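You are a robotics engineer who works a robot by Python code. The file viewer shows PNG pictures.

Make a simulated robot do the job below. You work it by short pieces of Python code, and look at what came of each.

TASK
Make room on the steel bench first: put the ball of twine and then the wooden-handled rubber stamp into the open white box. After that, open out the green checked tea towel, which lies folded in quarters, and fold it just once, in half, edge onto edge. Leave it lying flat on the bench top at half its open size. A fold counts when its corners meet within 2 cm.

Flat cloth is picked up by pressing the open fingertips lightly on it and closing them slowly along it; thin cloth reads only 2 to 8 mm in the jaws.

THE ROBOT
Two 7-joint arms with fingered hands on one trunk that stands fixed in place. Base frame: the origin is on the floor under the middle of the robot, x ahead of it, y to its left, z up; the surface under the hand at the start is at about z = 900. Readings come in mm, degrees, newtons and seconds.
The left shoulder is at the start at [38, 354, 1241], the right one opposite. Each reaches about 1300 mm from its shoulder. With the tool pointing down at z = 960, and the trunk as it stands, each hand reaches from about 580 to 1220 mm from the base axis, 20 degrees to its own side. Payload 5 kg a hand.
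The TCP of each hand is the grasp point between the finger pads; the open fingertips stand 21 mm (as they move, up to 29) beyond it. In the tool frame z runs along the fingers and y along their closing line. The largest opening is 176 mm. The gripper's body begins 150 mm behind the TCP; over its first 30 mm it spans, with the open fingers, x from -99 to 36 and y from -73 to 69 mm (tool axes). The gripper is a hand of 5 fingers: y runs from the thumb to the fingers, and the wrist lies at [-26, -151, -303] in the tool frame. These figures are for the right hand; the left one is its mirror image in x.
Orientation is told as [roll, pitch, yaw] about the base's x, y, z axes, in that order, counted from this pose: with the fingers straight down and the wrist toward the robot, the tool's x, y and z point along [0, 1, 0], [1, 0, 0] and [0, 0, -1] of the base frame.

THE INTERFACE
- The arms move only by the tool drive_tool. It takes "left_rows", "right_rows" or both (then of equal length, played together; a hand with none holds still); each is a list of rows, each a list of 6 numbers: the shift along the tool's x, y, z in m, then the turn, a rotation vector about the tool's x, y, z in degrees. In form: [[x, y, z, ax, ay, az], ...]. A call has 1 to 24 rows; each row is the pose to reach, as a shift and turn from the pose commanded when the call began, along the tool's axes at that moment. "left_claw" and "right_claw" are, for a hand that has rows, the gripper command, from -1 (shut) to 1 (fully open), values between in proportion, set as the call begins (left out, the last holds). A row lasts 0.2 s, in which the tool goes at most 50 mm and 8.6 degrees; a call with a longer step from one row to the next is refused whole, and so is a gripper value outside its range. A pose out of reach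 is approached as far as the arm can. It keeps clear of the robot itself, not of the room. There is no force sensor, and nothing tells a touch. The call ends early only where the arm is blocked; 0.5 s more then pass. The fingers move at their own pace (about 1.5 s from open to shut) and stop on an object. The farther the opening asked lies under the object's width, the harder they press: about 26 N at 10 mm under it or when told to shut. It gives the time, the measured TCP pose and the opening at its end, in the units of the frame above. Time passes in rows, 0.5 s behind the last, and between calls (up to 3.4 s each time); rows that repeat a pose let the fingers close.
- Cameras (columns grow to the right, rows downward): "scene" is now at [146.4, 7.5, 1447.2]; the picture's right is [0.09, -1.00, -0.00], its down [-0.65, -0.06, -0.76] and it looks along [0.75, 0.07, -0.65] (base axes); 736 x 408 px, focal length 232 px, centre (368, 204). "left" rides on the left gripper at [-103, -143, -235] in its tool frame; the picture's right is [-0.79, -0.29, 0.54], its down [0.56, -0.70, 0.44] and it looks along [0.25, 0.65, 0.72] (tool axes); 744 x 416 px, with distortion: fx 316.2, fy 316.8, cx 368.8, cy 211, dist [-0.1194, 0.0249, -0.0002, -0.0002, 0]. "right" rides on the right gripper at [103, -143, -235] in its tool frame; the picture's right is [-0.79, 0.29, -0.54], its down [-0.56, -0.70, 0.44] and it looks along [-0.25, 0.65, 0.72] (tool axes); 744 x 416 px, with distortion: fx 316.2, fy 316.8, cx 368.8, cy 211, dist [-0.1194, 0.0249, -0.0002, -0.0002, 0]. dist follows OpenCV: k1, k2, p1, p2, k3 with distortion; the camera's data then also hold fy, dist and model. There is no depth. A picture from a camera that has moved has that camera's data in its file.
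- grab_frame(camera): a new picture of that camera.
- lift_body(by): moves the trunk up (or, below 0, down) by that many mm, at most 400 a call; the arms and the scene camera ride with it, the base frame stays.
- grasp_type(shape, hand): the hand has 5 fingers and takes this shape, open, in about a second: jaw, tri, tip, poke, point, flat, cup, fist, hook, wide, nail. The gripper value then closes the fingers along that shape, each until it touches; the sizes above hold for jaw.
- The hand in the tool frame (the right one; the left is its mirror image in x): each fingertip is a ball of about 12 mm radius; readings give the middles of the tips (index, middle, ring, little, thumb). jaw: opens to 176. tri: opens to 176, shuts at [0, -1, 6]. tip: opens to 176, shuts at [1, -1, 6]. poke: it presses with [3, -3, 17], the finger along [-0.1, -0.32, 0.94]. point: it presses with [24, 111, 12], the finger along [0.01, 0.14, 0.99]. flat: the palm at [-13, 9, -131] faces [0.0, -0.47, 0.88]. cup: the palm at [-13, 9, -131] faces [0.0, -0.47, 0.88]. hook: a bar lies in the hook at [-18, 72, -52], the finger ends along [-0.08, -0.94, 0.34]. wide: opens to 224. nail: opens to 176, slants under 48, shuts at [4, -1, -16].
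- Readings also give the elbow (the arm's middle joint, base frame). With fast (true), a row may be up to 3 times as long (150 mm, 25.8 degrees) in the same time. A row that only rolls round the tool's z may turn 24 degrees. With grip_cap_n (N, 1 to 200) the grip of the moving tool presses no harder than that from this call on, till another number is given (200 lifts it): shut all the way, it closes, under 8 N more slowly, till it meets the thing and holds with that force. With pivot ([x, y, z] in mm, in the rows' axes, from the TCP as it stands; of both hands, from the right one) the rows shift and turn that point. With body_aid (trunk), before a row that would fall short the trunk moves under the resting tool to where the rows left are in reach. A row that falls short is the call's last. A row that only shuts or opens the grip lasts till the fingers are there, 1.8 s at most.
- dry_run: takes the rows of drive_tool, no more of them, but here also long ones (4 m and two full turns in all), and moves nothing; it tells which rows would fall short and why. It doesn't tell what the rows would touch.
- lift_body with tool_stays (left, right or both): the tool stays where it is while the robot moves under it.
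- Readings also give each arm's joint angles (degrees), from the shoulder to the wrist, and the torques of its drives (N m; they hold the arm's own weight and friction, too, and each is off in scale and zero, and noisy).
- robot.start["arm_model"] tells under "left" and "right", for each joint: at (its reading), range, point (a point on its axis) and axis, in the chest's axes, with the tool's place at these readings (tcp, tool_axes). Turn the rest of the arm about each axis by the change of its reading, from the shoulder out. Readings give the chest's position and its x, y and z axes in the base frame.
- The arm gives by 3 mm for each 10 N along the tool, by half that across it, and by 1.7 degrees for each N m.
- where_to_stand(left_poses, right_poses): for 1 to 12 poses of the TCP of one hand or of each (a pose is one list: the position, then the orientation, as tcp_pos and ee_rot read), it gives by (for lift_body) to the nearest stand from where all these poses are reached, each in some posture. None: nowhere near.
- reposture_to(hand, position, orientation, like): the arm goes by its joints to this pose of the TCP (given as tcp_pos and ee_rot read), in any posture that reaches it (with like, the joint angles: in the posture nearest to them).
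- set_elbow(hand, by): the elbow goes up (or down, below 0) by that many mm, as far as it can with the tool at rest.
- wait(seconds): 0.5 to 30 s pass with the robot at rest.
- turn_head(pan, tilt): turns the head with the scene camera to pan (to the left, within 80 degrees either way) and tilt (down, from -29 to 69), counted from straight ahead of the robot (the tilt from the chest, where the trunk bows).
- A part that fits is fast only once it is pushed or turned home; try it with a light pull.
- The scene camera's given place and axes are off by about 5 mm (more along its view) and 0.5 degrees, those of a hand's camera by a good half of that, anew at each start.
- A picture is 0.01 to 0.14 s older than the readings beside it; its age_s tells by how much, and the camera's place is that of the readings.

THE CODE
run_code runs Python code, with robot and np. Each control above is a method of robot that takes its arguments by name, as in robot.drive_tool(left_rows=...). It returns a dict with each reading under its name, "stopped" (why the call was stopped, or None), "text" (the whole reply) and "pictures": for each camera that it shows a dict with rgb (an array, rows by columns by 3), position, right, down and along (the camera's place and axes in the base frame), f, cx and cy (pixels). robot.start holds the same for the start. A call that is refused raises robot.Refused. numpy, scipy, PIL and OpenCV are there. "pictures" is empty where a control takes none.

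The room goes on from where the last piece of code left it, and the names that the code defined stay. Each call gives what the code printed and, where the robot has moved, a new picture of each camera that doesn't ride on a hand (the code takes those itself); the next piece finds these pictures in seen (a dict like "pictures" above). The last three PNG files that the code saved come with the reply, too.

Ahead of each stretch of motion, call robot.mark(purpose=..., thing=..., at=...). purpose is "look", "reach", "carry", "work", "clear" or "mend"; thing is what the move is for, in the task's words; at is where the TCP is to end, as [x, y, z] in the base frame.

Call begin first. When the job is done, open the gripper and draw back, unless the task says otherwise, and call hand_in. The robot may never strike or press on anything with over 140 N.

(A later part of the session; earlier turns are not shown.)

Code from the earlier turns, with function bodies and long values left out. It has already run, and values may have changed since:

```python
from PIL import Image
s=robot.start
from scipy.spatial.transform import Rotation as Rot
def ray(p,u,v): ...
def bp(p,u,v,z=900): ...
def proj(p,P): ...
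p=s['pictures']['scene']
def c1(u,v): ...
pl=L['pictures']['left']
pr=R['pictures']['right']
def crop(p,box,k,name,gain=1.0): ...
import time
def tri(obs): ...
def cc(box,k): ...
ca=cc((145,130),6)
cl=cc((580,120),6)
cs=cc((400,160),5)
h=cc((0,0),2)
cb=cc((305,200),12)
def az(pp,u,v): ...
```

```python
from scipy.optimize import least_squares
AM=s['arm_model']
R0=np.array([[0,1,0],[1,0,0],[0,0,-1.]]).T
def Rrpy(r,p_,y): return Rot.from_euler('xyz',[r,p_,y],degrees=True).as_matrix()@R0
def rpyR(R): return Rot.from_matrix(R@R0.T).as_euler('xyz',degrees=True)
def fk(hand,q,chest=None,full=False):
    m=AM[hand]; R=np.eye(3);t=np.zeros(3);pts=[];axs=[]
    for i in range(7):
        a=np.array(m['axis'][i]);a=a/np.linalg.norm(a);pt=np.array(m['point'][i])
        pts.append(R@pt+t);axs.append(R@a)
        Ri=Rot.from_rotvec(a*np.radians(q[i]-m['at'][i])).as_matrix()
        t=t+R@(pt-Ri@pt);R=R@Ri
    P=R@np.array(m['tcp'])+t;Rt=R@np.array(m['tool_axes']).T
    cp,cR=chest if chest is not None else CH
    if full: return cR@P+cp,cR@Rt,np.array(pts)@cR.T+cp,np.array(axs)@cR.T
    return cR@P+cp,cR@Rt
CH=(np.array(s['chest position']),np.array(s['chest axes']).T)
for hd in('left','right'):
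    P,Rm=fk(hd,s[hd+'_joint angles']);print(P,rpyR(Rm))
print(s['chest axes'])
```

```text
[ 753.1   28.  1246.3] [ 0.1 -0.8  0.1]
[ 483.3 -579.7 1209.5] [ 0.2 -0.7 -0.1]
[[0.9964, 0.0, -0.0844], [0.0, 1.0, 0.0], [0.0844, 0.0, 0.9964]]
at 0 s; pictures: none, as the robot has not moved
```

```python
def chest_from(r):
    # chest frame that makes the model agree with the right hand's reading
    I=(np.zeros(3),np.eye(3)); out=[]
    for hd in('left','right'):
        P,Rm=fk(hd,r[hd+'_joint angles'],I); Rt=Rrpy(*r[hd+'_ee_rot']); cR=Rt@Rm.T; out.append((np.array(r[hd+'_tcp_pos'])-cR@P,cR))
    return (out[0][0]+out[1][0])/2,Rot.from_matrix([out[0][1],out[1][1]]).mean().as_matrix()
CH=chest_from(s);print(CH[0],Rot.from_matrix(CH[1]).as_rotvec(degrees=True))
def ik(hand,P,Rt,q0,chest=None,it=60,marg=3):
    rg=np.array(AM[hand]['range']);lo=rg[:,0]+marg;hi=rg[:,1]-marg
    q=np.clip(np.array(q0,float),lo,hi)
    for k in range(it):
        p_,R_,pts,axs=fk(hand,q,chest,True)
        e=np.r_[(P-p_)/300,Rot.from_matrix(Rt@R_.T).as_rotvec()]
        if np.linalg.norm(e)<2e-3: break
        J=np.vstack([np.cross(axs,p_-pts).T/300,axs.T])
        free=np.ones(7,bool)
        for _ in range(3):
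            Jf=J*free; dq=np.degrees(Jf.T@np.linalg.solve(Jf@Jf.T+1e-3*np.eye(6),e))
            bad=((q<=lo+1e-6)&(dq<0))|((q>=hi-1e-6)&(dq>0))
            if not bad.any(): break
            free&=~bad
        dq*=min(1,20/np.abs(dq).max()); q=np.clip(q+dq,lo,hi)
    return q,np.linalg.norm(e),pts
rng=np.random.default_rng(0)
def reach(hand,P,Rt,chest=None,n=4):
    best=None
    seeds=[s[hand+'_joint angles'],[60,60,-30,100,60,-80,40],[90,30,-60,90,60,-90,50],[40,100,-30,110,90,-60,30]]
    for q0 in seeds[:n]:
        q,e,pts=ik(hand,np.array(P,float),Rt,q0,chest,it=40)
        if best is None or e<best[1]: best=(q,e,pts)
        if e<3e-3: break
    return best
t0=time.time()
for hand,P in [('right',(826,-279,940)),('right',(661,-190,955)),('right',(542,81,945)),('left',(826,-279,940)),('left',(661,-190,955)),('left',(542,81,945))]:
    print(hand,P,[ (y,'ok' if reach(hand,P,Rrpy(0,0,y))[1]<3e-3 else '--') for y in range(-120,121,30)])
print(time.time()-t0)
```

```text
[  54.1   -1.5 1241.4] [-0.   5.6  0.1]
right (826, -279, 940) [(-120, 'ok'), (-90, 'ok'), (-60, 'ok'), (-30, 'ok'), (0, 'ok'), (30, 'ok'), (60, 'ok'), (90, 'ok'), (120, 'ok')]
right (661, -190, 955) [(-120, '--'), (-90, 'ok'), (-60, 'ok'), (-30, 'ok'), (0, 'ok'), (30, 'ok'), (60, 'ok'), (90, 'ok'), (120, 'ok')]
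right (542, 81, 945) [(-120, '--'), (-90, '--'), (-60, 'ok'), (-30, 'ok'), (0, 'ok'), (30, 'ok'), (60, 'ok'), (90, 'ok'), (120, 'ok')]
left (826, -279, 940) [(-120, '--'), (-90, 'ok'), (-60, 'ok'), (-30, 'ok'), (0, 'ok'), (30, '--'), (60, '--'), (90, '--'), (120, '--')]
left (661, -190, 955) [(-120, 'ok'), (-90, 'ok'), (-60, 'ok'), (-30, 'ok'), (0, 'ok'), (30, 'ok'), (60, '--'), (90, '--'), (120, '--')]
left (542, 81, 945) [(-120, 'ok'), (-90, 'ok'), (-60, 'ok'), (-30, 'ok'), (0, 'ok'), (30, 'ok'), (60, 'ok'), (90, 'ok'), (120, '--')]
0.9383680820465088
at 0 s; pictures: none, as the robot has not moved
```

```python
from PIL import ImageDraw
def overlay(pp,box,k,polys,name=None,gain=1.3,dots=None):
    a=np.clip(pp['rgb'].astype(float)*gain,0,255).astype(np.uint8)
    im=Image.fromarray(a).crop(box); im=im.resize((im.width*k,im.height*k),Image.BICUBIC); d=ImageDraw.Draw(im)
    for P,col in polys:
        uv=(proj(pp,P)-np.array(box[:2])+0.5)*k-0.5
        if len(uv)==1: d.ellipse([uv[0,0]-3,uv[0,1]-3,uv[0,0]+3,uv[0,1]+3],outline=col)
        else: d.line([tuple(x) for x in uv],fill=col,width=1)
    if name: im.save(name)
    return im
def hcat(ims,name):
    W=sum(i.width for i in ims);H=max(i.height for i in ims);o=Image.new('RGB',(W,H));x=0
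    for i in ims:o.paste(i,(x,0));x+=i.width
    o.save(name)
th=np.linspace(0,2*np.pi,40)
def circ(c,r,z): return np.c_[c[0]+r*np.cos(th),c[1]+r*np.sin(th),z+0*th]
ims=[]
for pp,box,hole in[(pl,(585,165,660,245),cl(242,441)),(pr,(190,65,265,145),h(459,183)),(p,(440,170,490,223),cs(338,140))]:
    c=bp(pp,*hole,z=964);print(c)
    polys=[(circ(c,r,z),'red') for r,z in[(20,964),(32,957),(37,943),(38,930),(37,917),(32,903)]]
    ims.append(overlay(pp,box,7 if pp is not p else 10,polys))
hcat(ims,'a.png')
```

```text
[ 824.3 -275.8  964. ]
[ 832.6 -277.3  964. ]
[ 819.4 -278.9  964. ]
at 0 s; pictures: a.png
```

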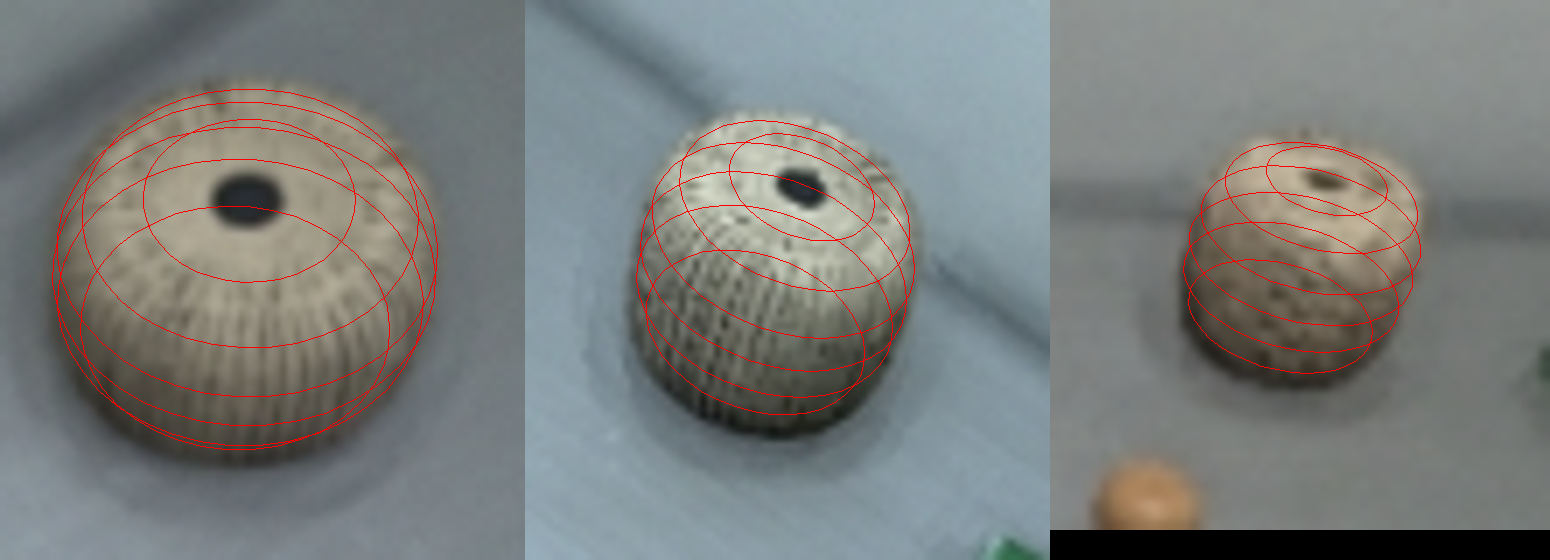

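```python
from scipy.interpolate import CubicSpline, PchipInterpolator
from scipy.spatial.transform import Slerp, RotationSpline
CMD={hd:(np.array(s[hd+'_tcp_pos'],float),Rrpy(*s[hd+'_ee_rot'])) for hd in('left','right')}
LAST=s; LOG=[]; PICS=[]
def pose(P,rpy): return (np.array(P,float),Rrpy(*rpy))
def rows_of(hand,poses,base=None):
    P0,Rb=base or CMD[hand]
    return [list(map(float,np.r_[Rb.T@(P-P0)/1000,Rot.from_matrix(Rb.T@R_).as_rotvec(degrees=True)])) for P,R_ in poses]
def path(start,wps,step=40,rstep=7,n=None,ease=True):
    """smooth path through waypoints, cut into rows"""
    W=[start]+list(wps)
    Ps=np.array([w[0] for w in W]);Rs=Rot.from_matrix([w[1] for w in W])
    d=[max(np.linalg.norm(Ps[i+1]-Ps[i])/step,np.degrees((Rs[i].inv()*Rs[i+1]).magnitude())/rstep,1e-3) for i in range(len(W)-1)]
    t=np.r_[0,np.cumsum(d)]
    f=PchipInterpolator(t,Ps) if len(W)>2 else (lambda x:Ps[0]+np.outer(x/t[-1],Ps[1]-Ps[0]))
    rv=np.array([(Rs[0].inv()*r).as_rotvec() for r in Rs])
    g=PchipInterpolator(t,rv) if len(W)>2 else (lambda x:np.outer(x/t[-1],rv[1]))
    tt=np.linspace(0,t[-1],400);PP=f(tt);RR=Rs[0]*Rot.from_rotvec(g(tt))
    dd=np.maximum(np.linalg.norm(np.diff(PP,axis=0),axis=1)/step,np.degrees((RR[:-1].inv()*RR[1:]).magnitude())/rstep)+1e-9
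    c=np.r_[0,np.cumsum(dd)]
    N=n or int(np.ceil(c[-1]+(1.2 if ease and c[-1]>1 else 0)))
    w=np.ones(N)
    if ease and N>=3: w[0]=0.55;w[-1]=0.4
    u=np.cumsum(w)/w.sum()*c[-1]; ts=np.interp(u,c,tt)
    return list(zip(f(ts),(Rs[0]*Rot.from_rotvec(g(ts))).as_matrix()))
def show(r,hands=('left','right')):
    print('t',r['time_s'],'stopped',r['stopped'])
    for hd in hands:
        print(' ',hd,r[hd+'_tcp_pos'],r[hd+'_ee_rot'],'err',np.array(r[hd+'_tcp_pos'])-CMD[hd][0],'w',r[hd+'_grip_width'],'q',r[hd+'_joint angles'],'elbow',r[hd+'_elbow'])
        print('    tips',r[hd+'_fingertips'])
def drive(left=None,right=None,lc=None,rc=None,quiet=False,**kw):
    global LAST
    n=max(len(left or []),len(right or []))
    if left: left=list(left)+[left[-1]]*(n-len(left))
    if right: right=list(right)+[right[-1]]*(n-len(right))
    k=int(np.ceil(n/24)); m=int(np.ceil(n/k))
    for i in range(0,n,m):
        a=dict(kw)
        if left:
            a['left_rows']=rows_of('left',left[i:i+m])
            if lc is not None:a['left_claw']=float(lc)
        if right:
            a['right_rows']=rows_of('right',right[i:i+m])
            if rc is not None:a['right_claw']=float(rc)
        r=robot.drive_tool(**a); LAST=r; LOG.append(r)
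        if left: CMD['left']=left[i:i+m][-1]
        if right: CMD['right']=right[i:i+m][-1]
        if r['stopped']:
            print('STOPPED',r['text']);break
    if not quiet: show(r,[hd for hd,x in(('left',left),('right',right)) if x])
    return r
def dry(left=None,right=None):
    a={}
    if left:a['left_rows']=rows_of('left',left)
    if right:a['right_rows']=rows_of('right',right)
    r=robot.dry_run(**a);print(r['text']);return r
def claw(w): return 2*w/176-1
def snap(cams=('scene','left','right')):
    o={c:robot.grab_frame(camera=c)['pictures'][c] for c in cams}; o['r']=LAST; PICS.append(o); return o
PICS.append(dict(scene=p,left=pl,right=pr,r=s))
r=dry(left=[pose((790,-270,1050),(0,-15,0)),pose((826,-278,938),(0,-15,0)),pose((780,-240,1080),(0,-15,0)),pose((545,81,1080),(0,-15,14)),pose((545,81,945),(0,-15,14))])
print(r.keys())
r=dry(left=[pose((790,-270,1050),(0,-15,0)),pose((826,-278,938),(0,-15,0)),pose((780,-240,1080),(0,-15,0)),pose((545,81,1080),(0,-10,-76)),pose((545,81,945),(0,-10,-76))])
```

```text
every row is in reach
left fingertips at the last pose, as now bent (base frame): [[641.0, 96.0, 965.0], [634.0, 126.0, 964.0], [626.0, 154.0, 971.0], [609.0, 177.0, 1001.0], [449.0, 60.0, 915.0]]
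dict_keys(['stopped', 'text', 'every row is in reach', 'left fingertips at the last pose, as now bent (base frame)', 'pictures'])
every row is in reach
left fingertips at the last pose, as now bent (base frame): [[556.0, -16.0, 956.0], [585.0, -9.0, 955.0], [613.0, -2.0, 962.0], [637.0, 13.0, 993.0], [519.0, 179.0, 923.0]]
at 0 s; pictures: scene
```

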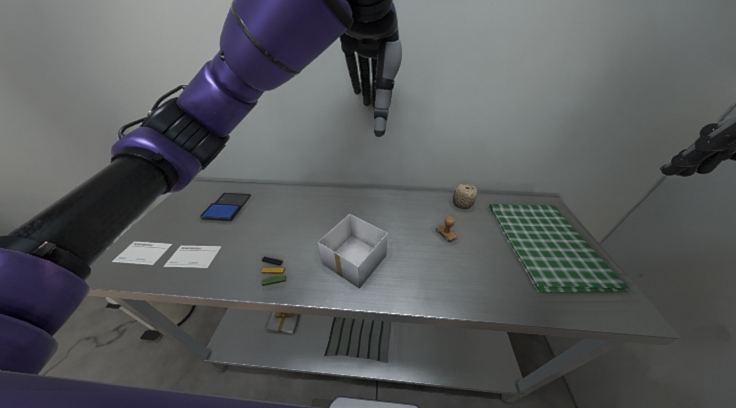

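```python
robot.mark(purpose='reach',thing='ball of twine',at=[826,-278,940])
r=robot.grasp_type(shape='tip',hand='left');LAST=r;LOG.append(r);show(r,['left'])
o0=snap(('left',))
r=drive(left=path(CMD['left'],[pose((775,-150,1150),(0,-9,0)),pose((803,-275,1030),(0,-15,0))]),lc=claw(100))
o=snap()
Image.fromarray(o['left']['rgb']).resize((1488,832),Image.LANCZOS).save('l.png')
Image.fromarray(o['right']['rgb']).resize((1488,832),Image.LANCZOS).save('r.png')
crop(o['scene'],(330,40,560,270),4,'a.png',1.4)
```

```text
t 0.9 stopped None
  left [769.4, 28.2, 1237.0] [0.2, 0.1, 0.2] err [-1.5  0.5  0. ] w 168.4 q [94.0, 10.1, -52.0, 94.6, 50.3, -116.9, 61.8] elbow [531.0, 413.0, 1263.8]
    tips [[-0.3, 100.8, 5.2], [16.2, -5.9, -74.7], [44.5, -13.4, -93.9], [64.0, -17.2, -99.0], [0.2, -101.3, 4.2]]
t 4.3 stopped None
  left [802.8, -272.8, 1029.3] [0.0, -14.9, -0.2] err [-0.2  2.2 -0.7] w 100.0 q [100.1, -12.0, -90.8, 77.0, 43.6, -88.6, 89.7] elbow [518.4, 214.7, 1290.7]
    tips [[-0.2, 62.1, 7.0], [16.3, -5.9, -82.8], [43.6, -11.3, -97.0], [63.9, -14.0, -108.2], [0.2, -63.6, 4.3]]
at 4 s; pictures: scene, l.png, r.png, a.png
```

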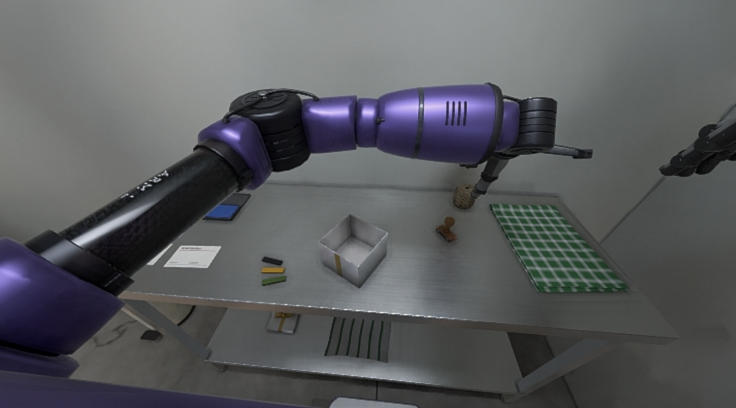

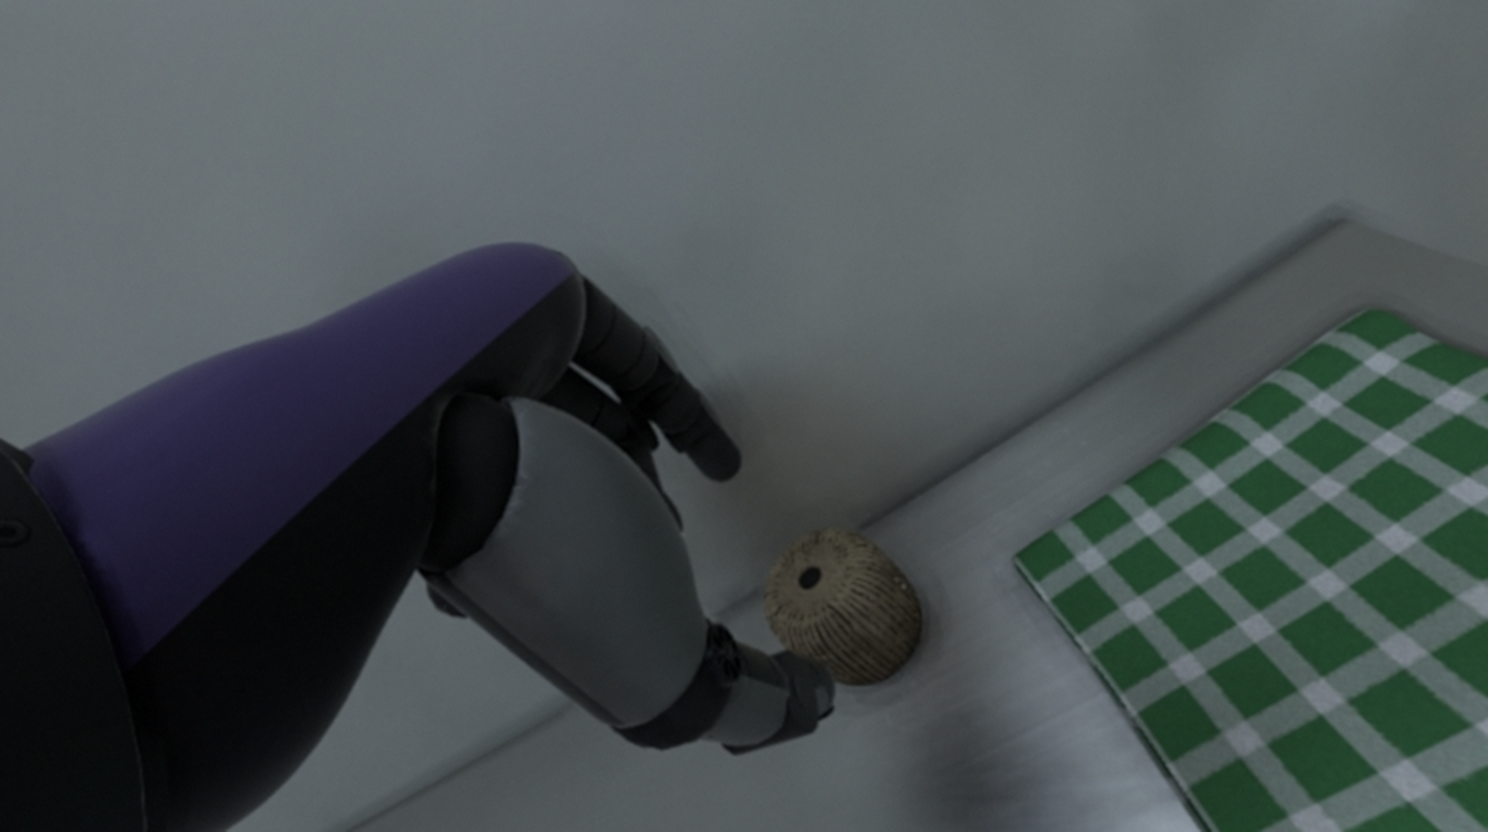

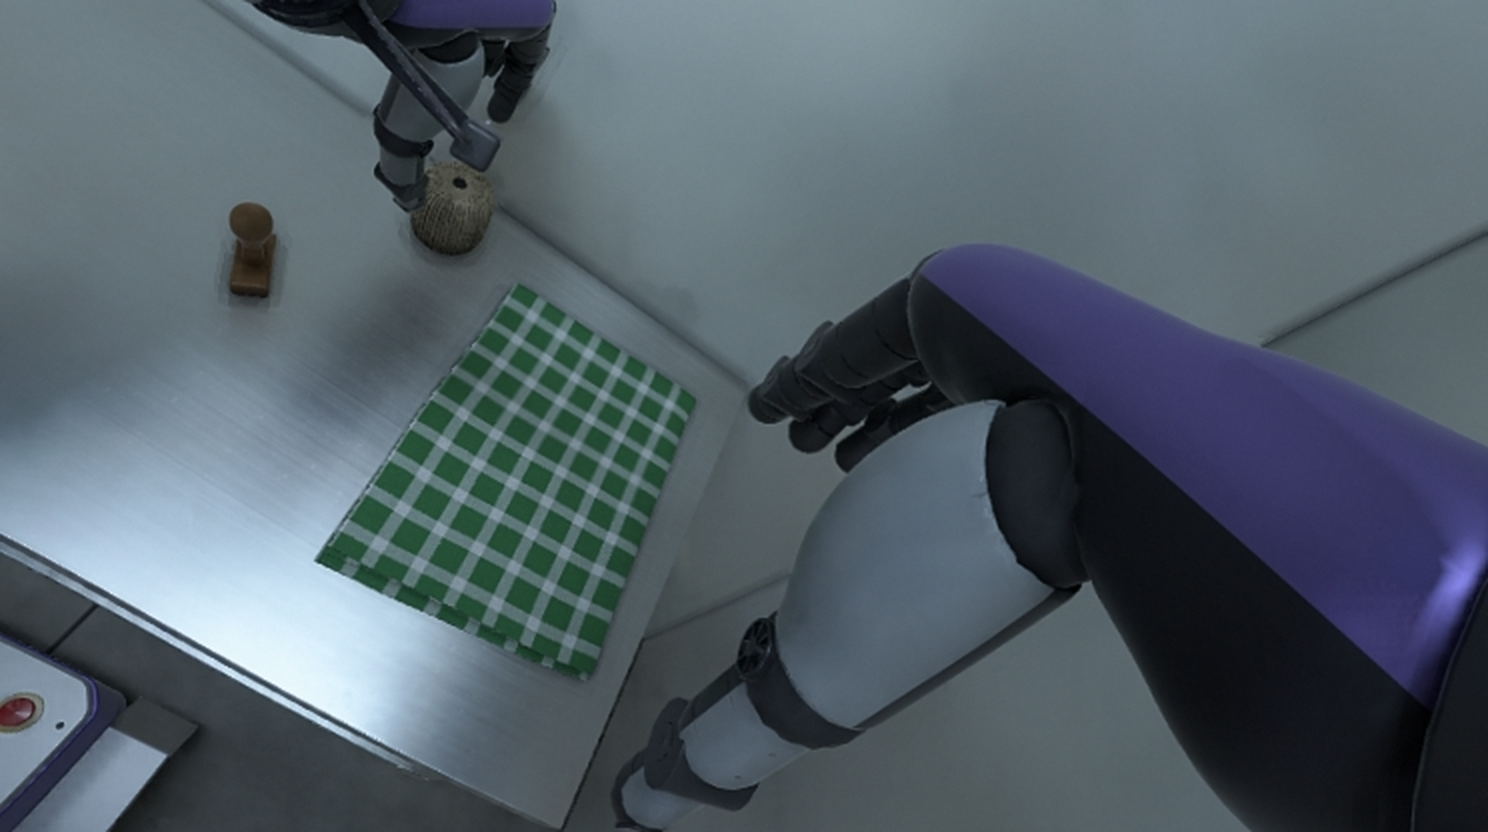

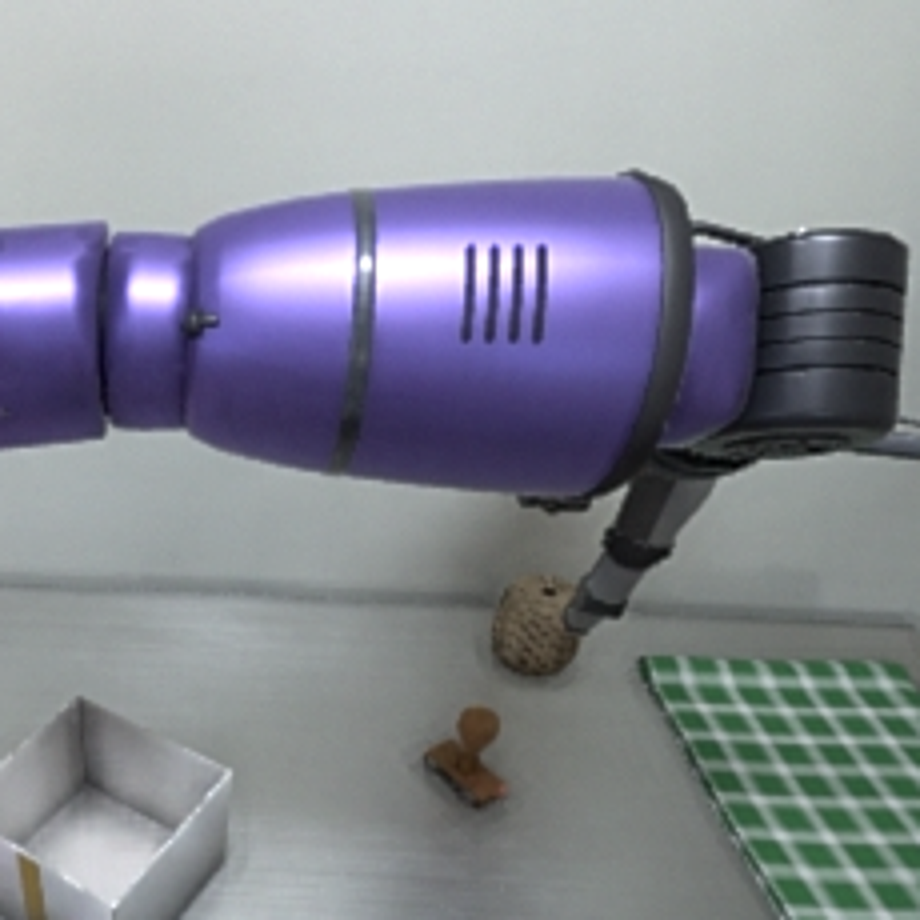

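```python
def tips(r,hd):
    return np.array(r[hd+'_tcp_pos'])+np.array(r[hd+'_fingertips'])@Rrpy(*r[hd+'_ee_rot']).T
def t2b(r,hd,X): return np.array(r[hd+'_tcp_pos'])+np.atleast_2d(X)@Rrpy(*r[hd+'_ee_rot']).T
def sph(pp,c,rad):
    d=np.array(c)-pp['position'];d/=np.linalg.norm(d);a=np.cross(d,[0,0,1.]);a/=np.linalg.norm(a);b=np.cross(d,a)
    return c+rad*(np.outer(np.cos(th),a)+np.outer(np.sin(th),b))
def tipolys(o,cam,hd,idx=(0,4)): return [(sph(o[cam],tips(o['r'],hd)[i],12),'red') for i in idx]
grid=[(t2b(o['r'],'left',np.c_[np.zeros(20),np.full(20,y),np.linspace(-120,20,20)]),'yellow') for y in(-100,-80,-60,-40,40,60,80,100)]+[(t2b(o['r'],'left',np.c_[np.zeros(20),np.linspace(-100,100,20),np.full(20,z)]),'cyan') for z in(0,-20,-40,-60,-80)]
overlay(o['left'],(200,100,480,400),4,tipolys(o,'left','left')+grid,'a.png',2.2)
overlay(o['right'],(160,0,300,140),8,tipolys(o,'right','left')+grid,'b.png',1.8)
print(tri([(pl,*cl(242,441)),(o['left'],*h(810,577))]))
print(tri([(pl,*cl(761,373)),(o['left'],*h(1088,557))]))
print(tri([(pl,*cl(880,295)),(o['left'],*h(1148,521))]))
print(tri([(pl,*cl(242,441)),(o['left'],*h(810,577)),(pr,*h(459,183)),(p,*cs(338,140))]))
print(o['left']['position'],o['r']['chest position'],o['scene']['position'])
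```

```text
(array([ 823.3, -274.2,  971.5]), [2.0, 2.0])
(array([ 787.2, -397.7,  914.3]), [2.5, 2.5])
(array([ 788.6, -431.8,  912.3]), [2.3, 2.3])
(array([ 824.9, -277. ,  966.8]), [2.5, 4.8, 4.2, 6.1])
[ 605.1 -374.6 1219.6] [35.8, -0.7, 1242.1] [ 146.     7.7 1447.7]
at 4 s; pictures: a.png, b.png
```

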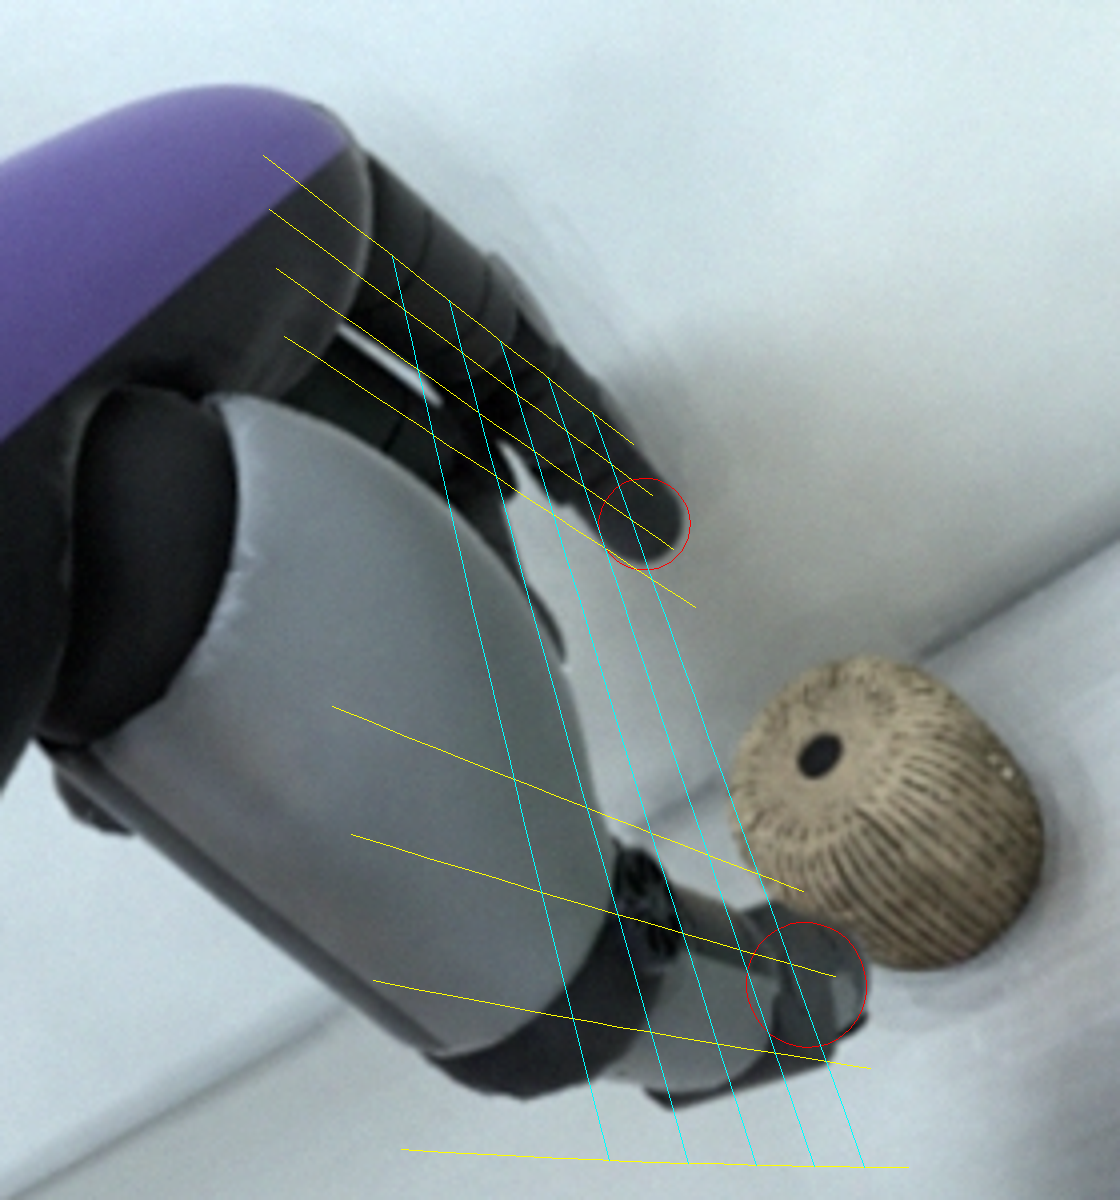

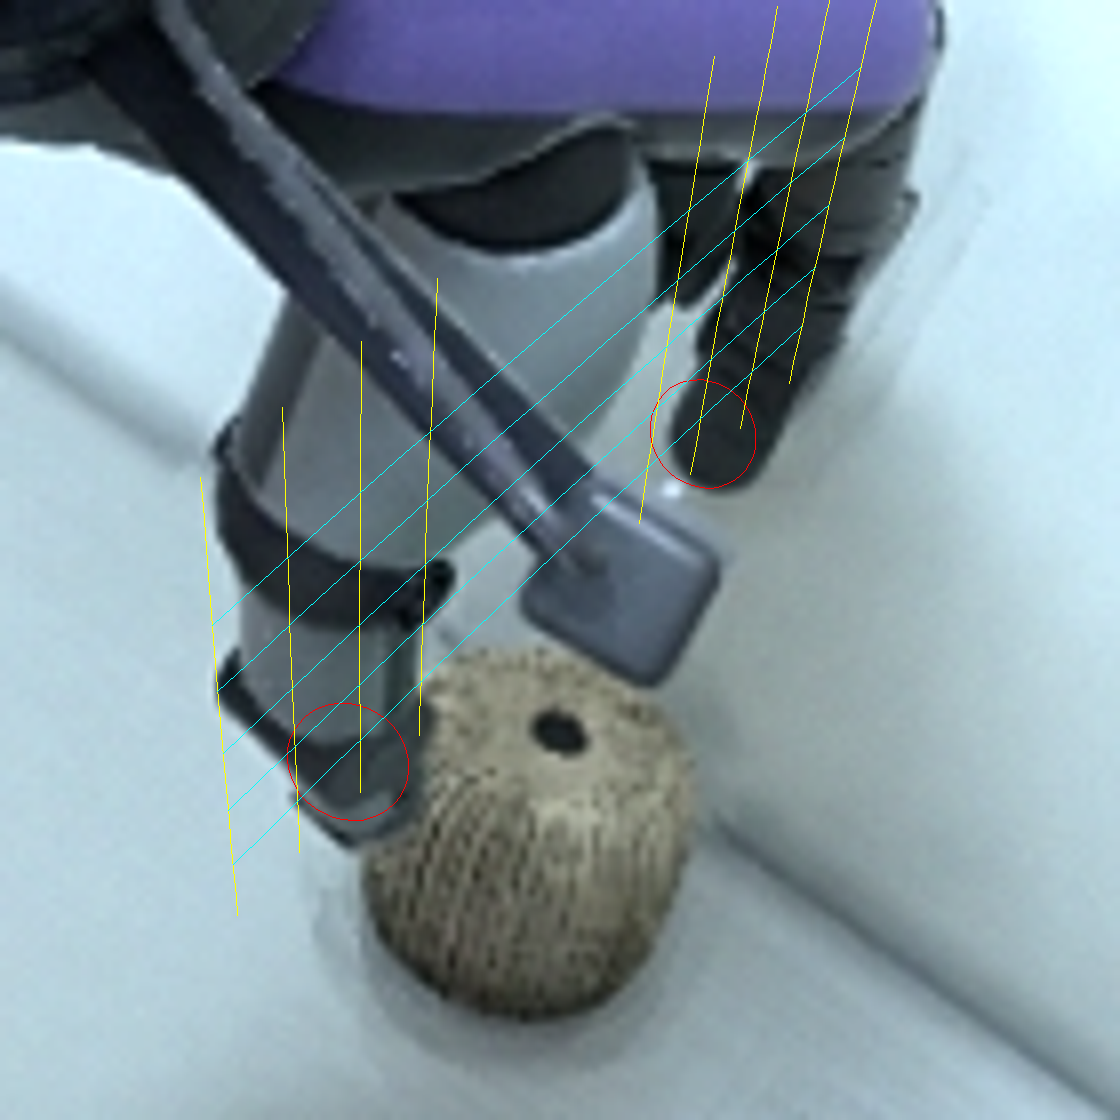

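```python
from scipy import ndimage as ndi
# grid (i: from far, j: from left) of the crossings
man={(0,0):(724,168),(0,5):(1135,433),(8,0):(263,856),(8,5):(836,1143),(4,2):(663,668)}
G={k:bp(pr,*ca(*v),z=905) for k,v in man.items() if k!=(4,2)}
A=np.array([[i,j,1] for i,j in G]);M=np.linalg.lstsq(A,np.array(list(G.values())),rcond=None)[0];print(M)
def refine(pp,X,rad):
    g=ndi.gaussian_filter(pp['rgb'].astype(float)[...,[0,2]].mean(2),rad*0.45)
    u,v=proj(pp,X)[0]
    if not(8<u<g.shape[1]-8 and 8<v<g.shape[0]-8): return None
    for _ in range(60):
        f=lambda a,b:ndi.map_coordinates(g,[[b],[a]],order=3,prefilter=False)[0]
        gx=f(u+.3,v)-f(u-.3,v);gy=f(u,v+.3)-f(u,v-.3);n_=np.hypot(gx,gy)+1e-9
        st=0.5*0.93**_;u+=st*gx/n_;v+=st*gy/n_
    return u,v
OBS=[]
ims=[]
for nm,pp,off,rad in[('right',pr,(0,0,0),3),('left',pl,(-5,2,0),4),('left',o['left'],(-5,2,3),6),('scene',p,(-7,0,0),2)]:
    im=Image.fromarray(pp['rgb']).resize((pp['rgb'].shape[1]*3,pp['rgb'].shape[0]*3),Image.BICUBIC);d=ImageDraw.Draw(im);us=[]
    for i in range(9):
        for j in range(6):
            uv=refine(pp,np.array([i,j,1])@M+off,rad)
            if uv: OBS.append((nm,pp,('g',i,j),uv));x,y=(np.array(uv)+.5)*3-.5;d.ellipse([x-3,y-3,x+3,y+3],outline='red');us.append((x,y))
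    us=np.array(us);ims.append(im.crop((*(us.min(0)-20).astype(int),*(us.max(0)+20).astype(int))))
hcat(ims,'a.png')
```

```text
[[ -34.7   -2.3   -0. ]
 [   1.7  -34.4    0. ]
 [ 793.6 -406.6  905. ]]
at 4 s; pictures: a.png
```

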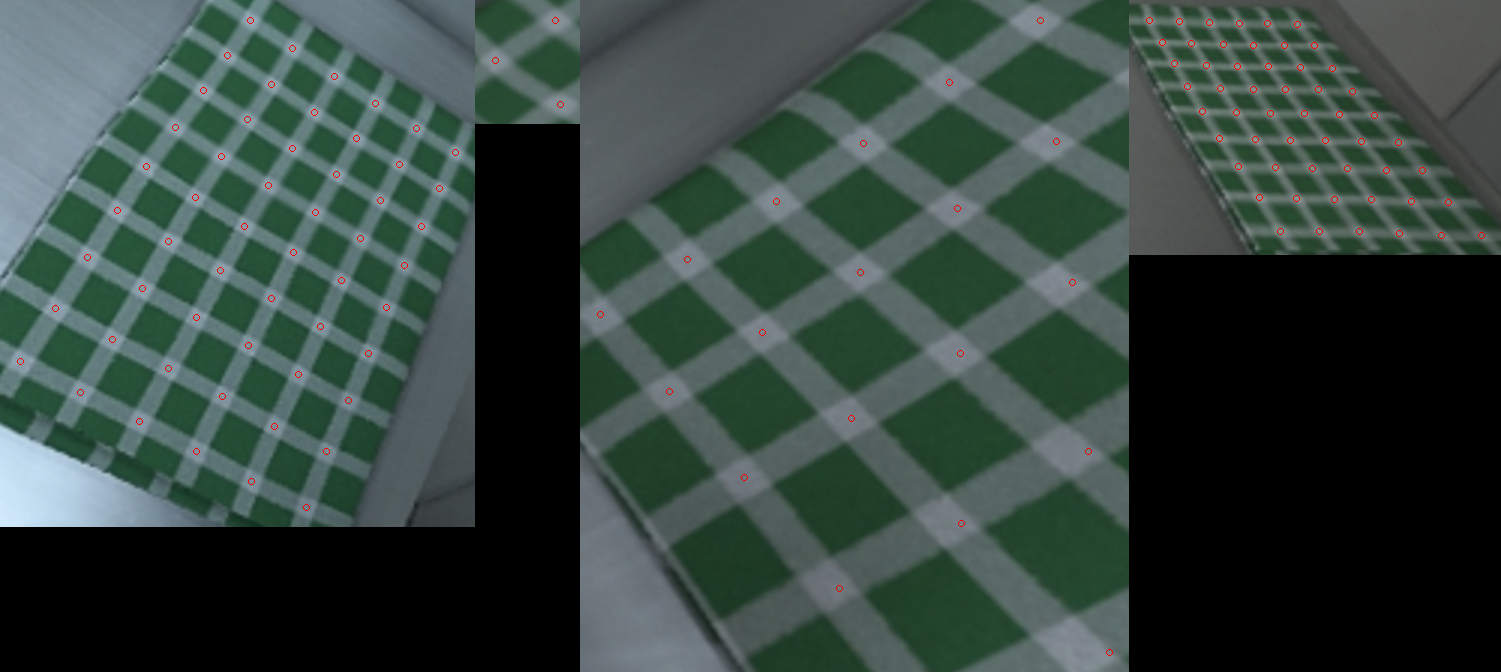

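```python
OBS+=[('left',pl,'hole',cl(242,441)),('left',o['left'],'hole',h(810,577)),('right',pr,'hole',cc((100,70),9)(1166,196)),('scene',p,'hole',cs(338,140)),
      ('left',pl,'knob',cl(421,1212)),('right',pr,'knob',cc((100,70),9)(228,368)),('scene',p,'knob',cs(249,307))]
KN=[('left',o['left'],tips(o['r'],'left')[0],cc((200,100),4)(640,518),2.0),('right',o['right'],tips(o['r'],'left')[0],cc((160,0),8)(716,443),1.5)]
CAL={c:np.zeros(6) for c in('scene','left','right')}
def corr(pp,c,cal=None):
    x=(cal or CAL)[c];B=np.array([pp['right'],pp['down'],pp['along']]).T
    B2=B@Rot.from_rotvec(x[3:],degrees=True).as_matrix()
    q=dict(pp);q['position']=np.array(pp['position'])+B@x[:3];q['right'],q['down'],q['along']=B2.T;return q
def ba():
    keys=sorted({k for _,_,k,_ in OBS},key=str);ki={k:i for i,k in enumerate(keys)}
    X0=np.array([tri([(pp,*uv) for _,pp,kk,uv in OBS if kk==k])[0] for k in keys])
    views={}
    for c,pp,k,uv in OBS: views.setdefault(id(pp),(c,pp,[],[]));views[id(pp)][2].append(ki[k]);views[id(pp)][3].append(uv)
    V=list(views.values());flat=[i for k,i in ki.items() if k[0]=='g' and 1<=k[1] and k[2]<=4]
    def res(x):
        cal=dict(scene=x[:6],left=x[6:12],right=x[12:18]);zt=x[18];pv=x[19:19+6*len(V)].reshape(-1,6);X=x[19+6*len(V):].reshape(-1,3)
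        out=[x[:6]/[3,3,5,.35,.35,.35],x[6:12]/[2,2,3,.22,.22,.22],x[12:18]/[2,2,3,.22,.22,.22],(pv/[.5,.5,.5,.1,.1,.1]).ravel(),(X[flat,2]-zt)/1.0]
        for (c,pp,idx,uv),e in zip(V,pv): out.append(((proj(corr(pp,c,{c:cal[c]+e}),X[idx])-np.array(uv))/0.4).ravel())
        for c,pp,Xk,uv,sg in KN: out.append((proj(corr(pp,c,cal),Xk)[0]-uv)/sg)
        return np.concatenate(out)
    x0=np.r_[np.zeros(18),905,np.zeros(6*len(V)),X0.ravel()]
    so=least_squares(res,x0,loss='soft_l1');x=so.x
    cov=np.linalg.inv(so.jac.T@so.jac)
    print('rms',np.sqrt(np.mean(so.fun**2)),'ztop',x[18],'+-',np.sqrt(cov[18,18]))
    for i,c in enumerate(('scene','left','right')): CAL[c]=x[6*i:6*i+6];print(c,np.round(CAL[c],2).tolist())
    return dict(zip(keys,x[19+6*len(V):].reshape(-1,3)))
XS=ba();print(XS['hole'],XS['knob']);print(np.array([[XS['g',i,j][2] for j in range(6)] for i in range(9)]));print(XS['g',0,0],XS['g',8,0],XS['g',8,5],XS['g',0,5])
P_,PL_,PR_,PL2=corr(p,'scene'),corr(pl,'left'),corr(pr,'right'),corr(o['left'],'left')
print('NL',tri([(P_,*cs(690,660)),(PR_,*ca(70,903))]))
print('benchFR',tri([(P_,*cs(795,180)),(PR_,*h(745,385)),(PL2,*h(1345,218))]))
print('benchNR',tri([(P_,*cs(1398,890)),(PR_,*h(560,828))]))
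```

```text
rms 0.4910881602971924 ztop 909.7093886908486 +- 2.987883085674498
scene [-0.6, -3.13, -5.91, 0.43, -0.06, 0.12]
left [0.19, 2.1, -1.98, 0.36, 0.21, -0.43]
right [-0.26, -0.03, 2.54, 0.26, -0.27, -0.08]
[ 822.2 -277.8  973.4] [ 660.3 -190.4  963.1]
[[913.6 913.5 912.2 911.3 911.3 913. ]
 [909.5 909.4 909.3 909.5 910.  911. ]
 [909.3 909.4 909.5 910.1 909.7 909.9]
 [909.9 910.  910.4 909.6 909.6 910.4]
 [909.7 910.6 909.6 909.7 909.7 911.1]
 [909.6 909.6 909.6 909.6 909.7 911.6]
 [909.7 909.5 909.6 909.5 909.9 910.9]
 [909.6 909.6 909.6 909.6 909.8 909.7]
 [909.8 909.8 909.8 910.  910.2 911.7]]
[ 787.4 -403.   913.6] [ 515.8 -422.1  909.8] [ 524.3 -591.1  911.7] [ 793.9 -571.6  913. ]
NL (array([ 482.2, -391.8,  903.1]), [0.0, 0.0])
benchFR (array([ 889.5, -645.5,  909.6]), [1.8, 1.8, 1.4])
benchNR (array([ 398.3, -652.9,  899. ]), [0.2, 0.2])
at 4 s; pictures: none, as the robot has not moved
```

```python
bot={n:bp(P_,*cb(u,v),z=900) for n,(u,v) in dict(N=(655,1066),L=(215,770),R=(975,680),F=(560,422)).items()};print(bot)
for zr in (985,990,995):
    top={n:bp(P_,*cb(u,v),z=zr) for n,(u,v) in dict(N=(643,805),L=(158,508),R=(997,395),F=(538,165)).items()}
    print(zr,top,[round(np.linalg.norm(top[a]-top[b])) for a,b in('NL','LF','FR','RN')],np.mean(list(top.values()),0))
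for n,(u,v) in dict(A=(272,1138),B=(224,1250),C=(520,1372),D=(565,1250)).items(): print('stamp',n,bp(PL_,*cl(u,v),z=918))
for u,v in [(215,5),(400,135),(600,280),(740,380)]: print('far edge',bp(PR_,*h(u,v),z=900))
for u,v in [(350,828),(900,503),(1200,312)]: print('far edge L',bp(PL2,*h(u,v),z=900))
def ori(yaw,lean=0,tilt=0):
    """yaw of the closing line; tilt about tool x (+: fingers point toward tool y); lean about the closing line (+: fingers point toward tool x)"""
    return Rrpy(0,0,yaw)@Rot.from_rotvec([-tilt,0,0],degrees=True).as_matrix()@Rot.from_rotvec([0,lean,0],degrees=True).as_matrix()
def PO(P,yaw,lean=0,tilt=0): return (np.array(P,float),ori(yaw,lean,tilt))
print(ori(-90,22),rpyR(ori(0,0,15)))
r=dry(left=[PO((790,-276,1030),-45,12,10),PO((798,-278,1010),-88,24,3),PO((820,-278,953),-88,24,3),PO((790,-250,1080),-88,24,3),PO((530,88,1080),-80,15,3),PO((530,88,970),-80,15,3)])
```

```text
{'N': array([454.6,  59.8, 900. ]), 'L': array([520.8, 172. , 900. ]), 'R': array([561.7,  -5.9, 900. ]), 'F': array([636.3, 106.4, 900. ])}
985 {'N': array([462. ,  60.6, 985. ]), 'L': array([528.5, 175.2, 985. ]), 'R': array([577. ,  -6.6, 985. ]), 'F': array([644.7, 108.8, 985. ])} [133, 134, 134, 133] [553.1  84.5 985. ]
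990 {'N': array([458.6,  60.1, 990. ]), 'L': array([524.4, 173.4, 990. ]), 'R': array([572.4,  -6.4, 990. ]), 'F': array([639.4, 107.7, 990. ])} [131, 132, 132, 132] [548.7  83.7 990. ]
995 {'N': array([455.2,  59.5, 995. ]), 'L': array([520.3, 171.7, 995. ]), 'R': array([567.8,  -6.3, 995. ]), 'F': array([634. , 106.6, 995. ])} [130, 131, 131, 130] [544.3  82.9 995. ]
stamp A [ 691.9 -185.2  918. ]
stamp B [ 675.9 -160.5  918. ]
stamp C [ 627.1 -194.5  918. ]
stamp D [ 643.4 -218.9  918. ]
far edge [902.   77.2 900. ]
far edge [ 904.3 -162.2  900. ]
far edge [ 902.1 -434.9  900. ]
far edge [ 903.8 -640.4  900. ]
far edge L [899.9 299.9 900. ]
far edge L [ 902.5 -327.1  900. ]
far edge L [ 899.9 -550.4  900. ]
[[ 0.9  0.   0.4]
 [ 0.  -1.   0. ]
 [ 0.4  0.  -0.9]] [  0. -15.   0.]
every row is in reach
left fingertips at the last pose, as now bent (base frame): [[540.0, 30.0, 966.0], [520.0, 100.0, 1053.0], [542.0, 111.0, 1074.0], [558.0, 116.0, 1090.0], [518.0, 153.0, 961.0]]
at 4 s; pictures: scene
```

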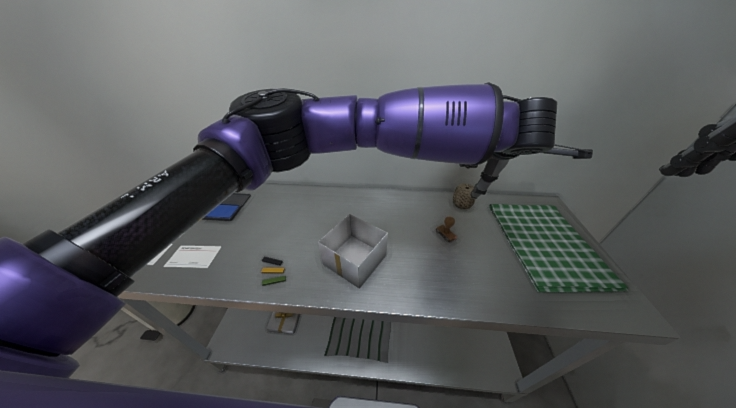

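```python
def hand_pts(hd,w):
    X=np.array([[101,72,-110],[101,50,-62],[-30,w/2+50,-45],[0,w/2+24,10],[0,-w/2-38,-25],[-42,72,-115],[60,60,-55],[-120,-160,-250],[101,-73,-170]],float)
    return X if hd=='left' else X*[-1,1,1]
def maxx(hd,ps,w): return max((P+hand_pts(hd,w)@R_.T)[:,0].max() for P,R_ in ps)
ps=path(CMD['left'],[PO((790,-277,1025),-45,14,10),PO((797,-278,1008),-86,24,3),PO((820,-278,958),-88,24,2)],step=30)
print(len(ps),maxx('left',ps,102))
r=drive(left=ps,lc=claw(104))
o=snap()
def view(o,cam,name,k=2,box=None,gain=1.3,polys=()):
    H,W=o[cam]['rgb'].shape[:2]
    return overlay(corr(o[cam],cam),box or (0,0,W,H),k,list(polys),name,gain)
view(o,'left','l.png',gain=1.6);view(o,'right','r.png',6,(120,0,320,170))
```

```text
16 888.6344651195425
t 8.7 stopped None
  left [815.3, -275.4, 957.0] [24.0, -2.0, -88.1] err [-4.7  2.6 -1. ] w 103.0 q [96.4, 0.0, -91.8, 74.8, 77.8, -45.4, -15.1] elbow [536.9, 315.6, 1254.1]
    tips [[-0.6, 63.9, 7.6], [16.3, -5.9, -82.8], [43.6, -11.3, -97.0], [63.9, -14.0, -108.2], [0.1, -66.5, 5.2]]
at 9 s; pictures: scene, l.png, r.png
```

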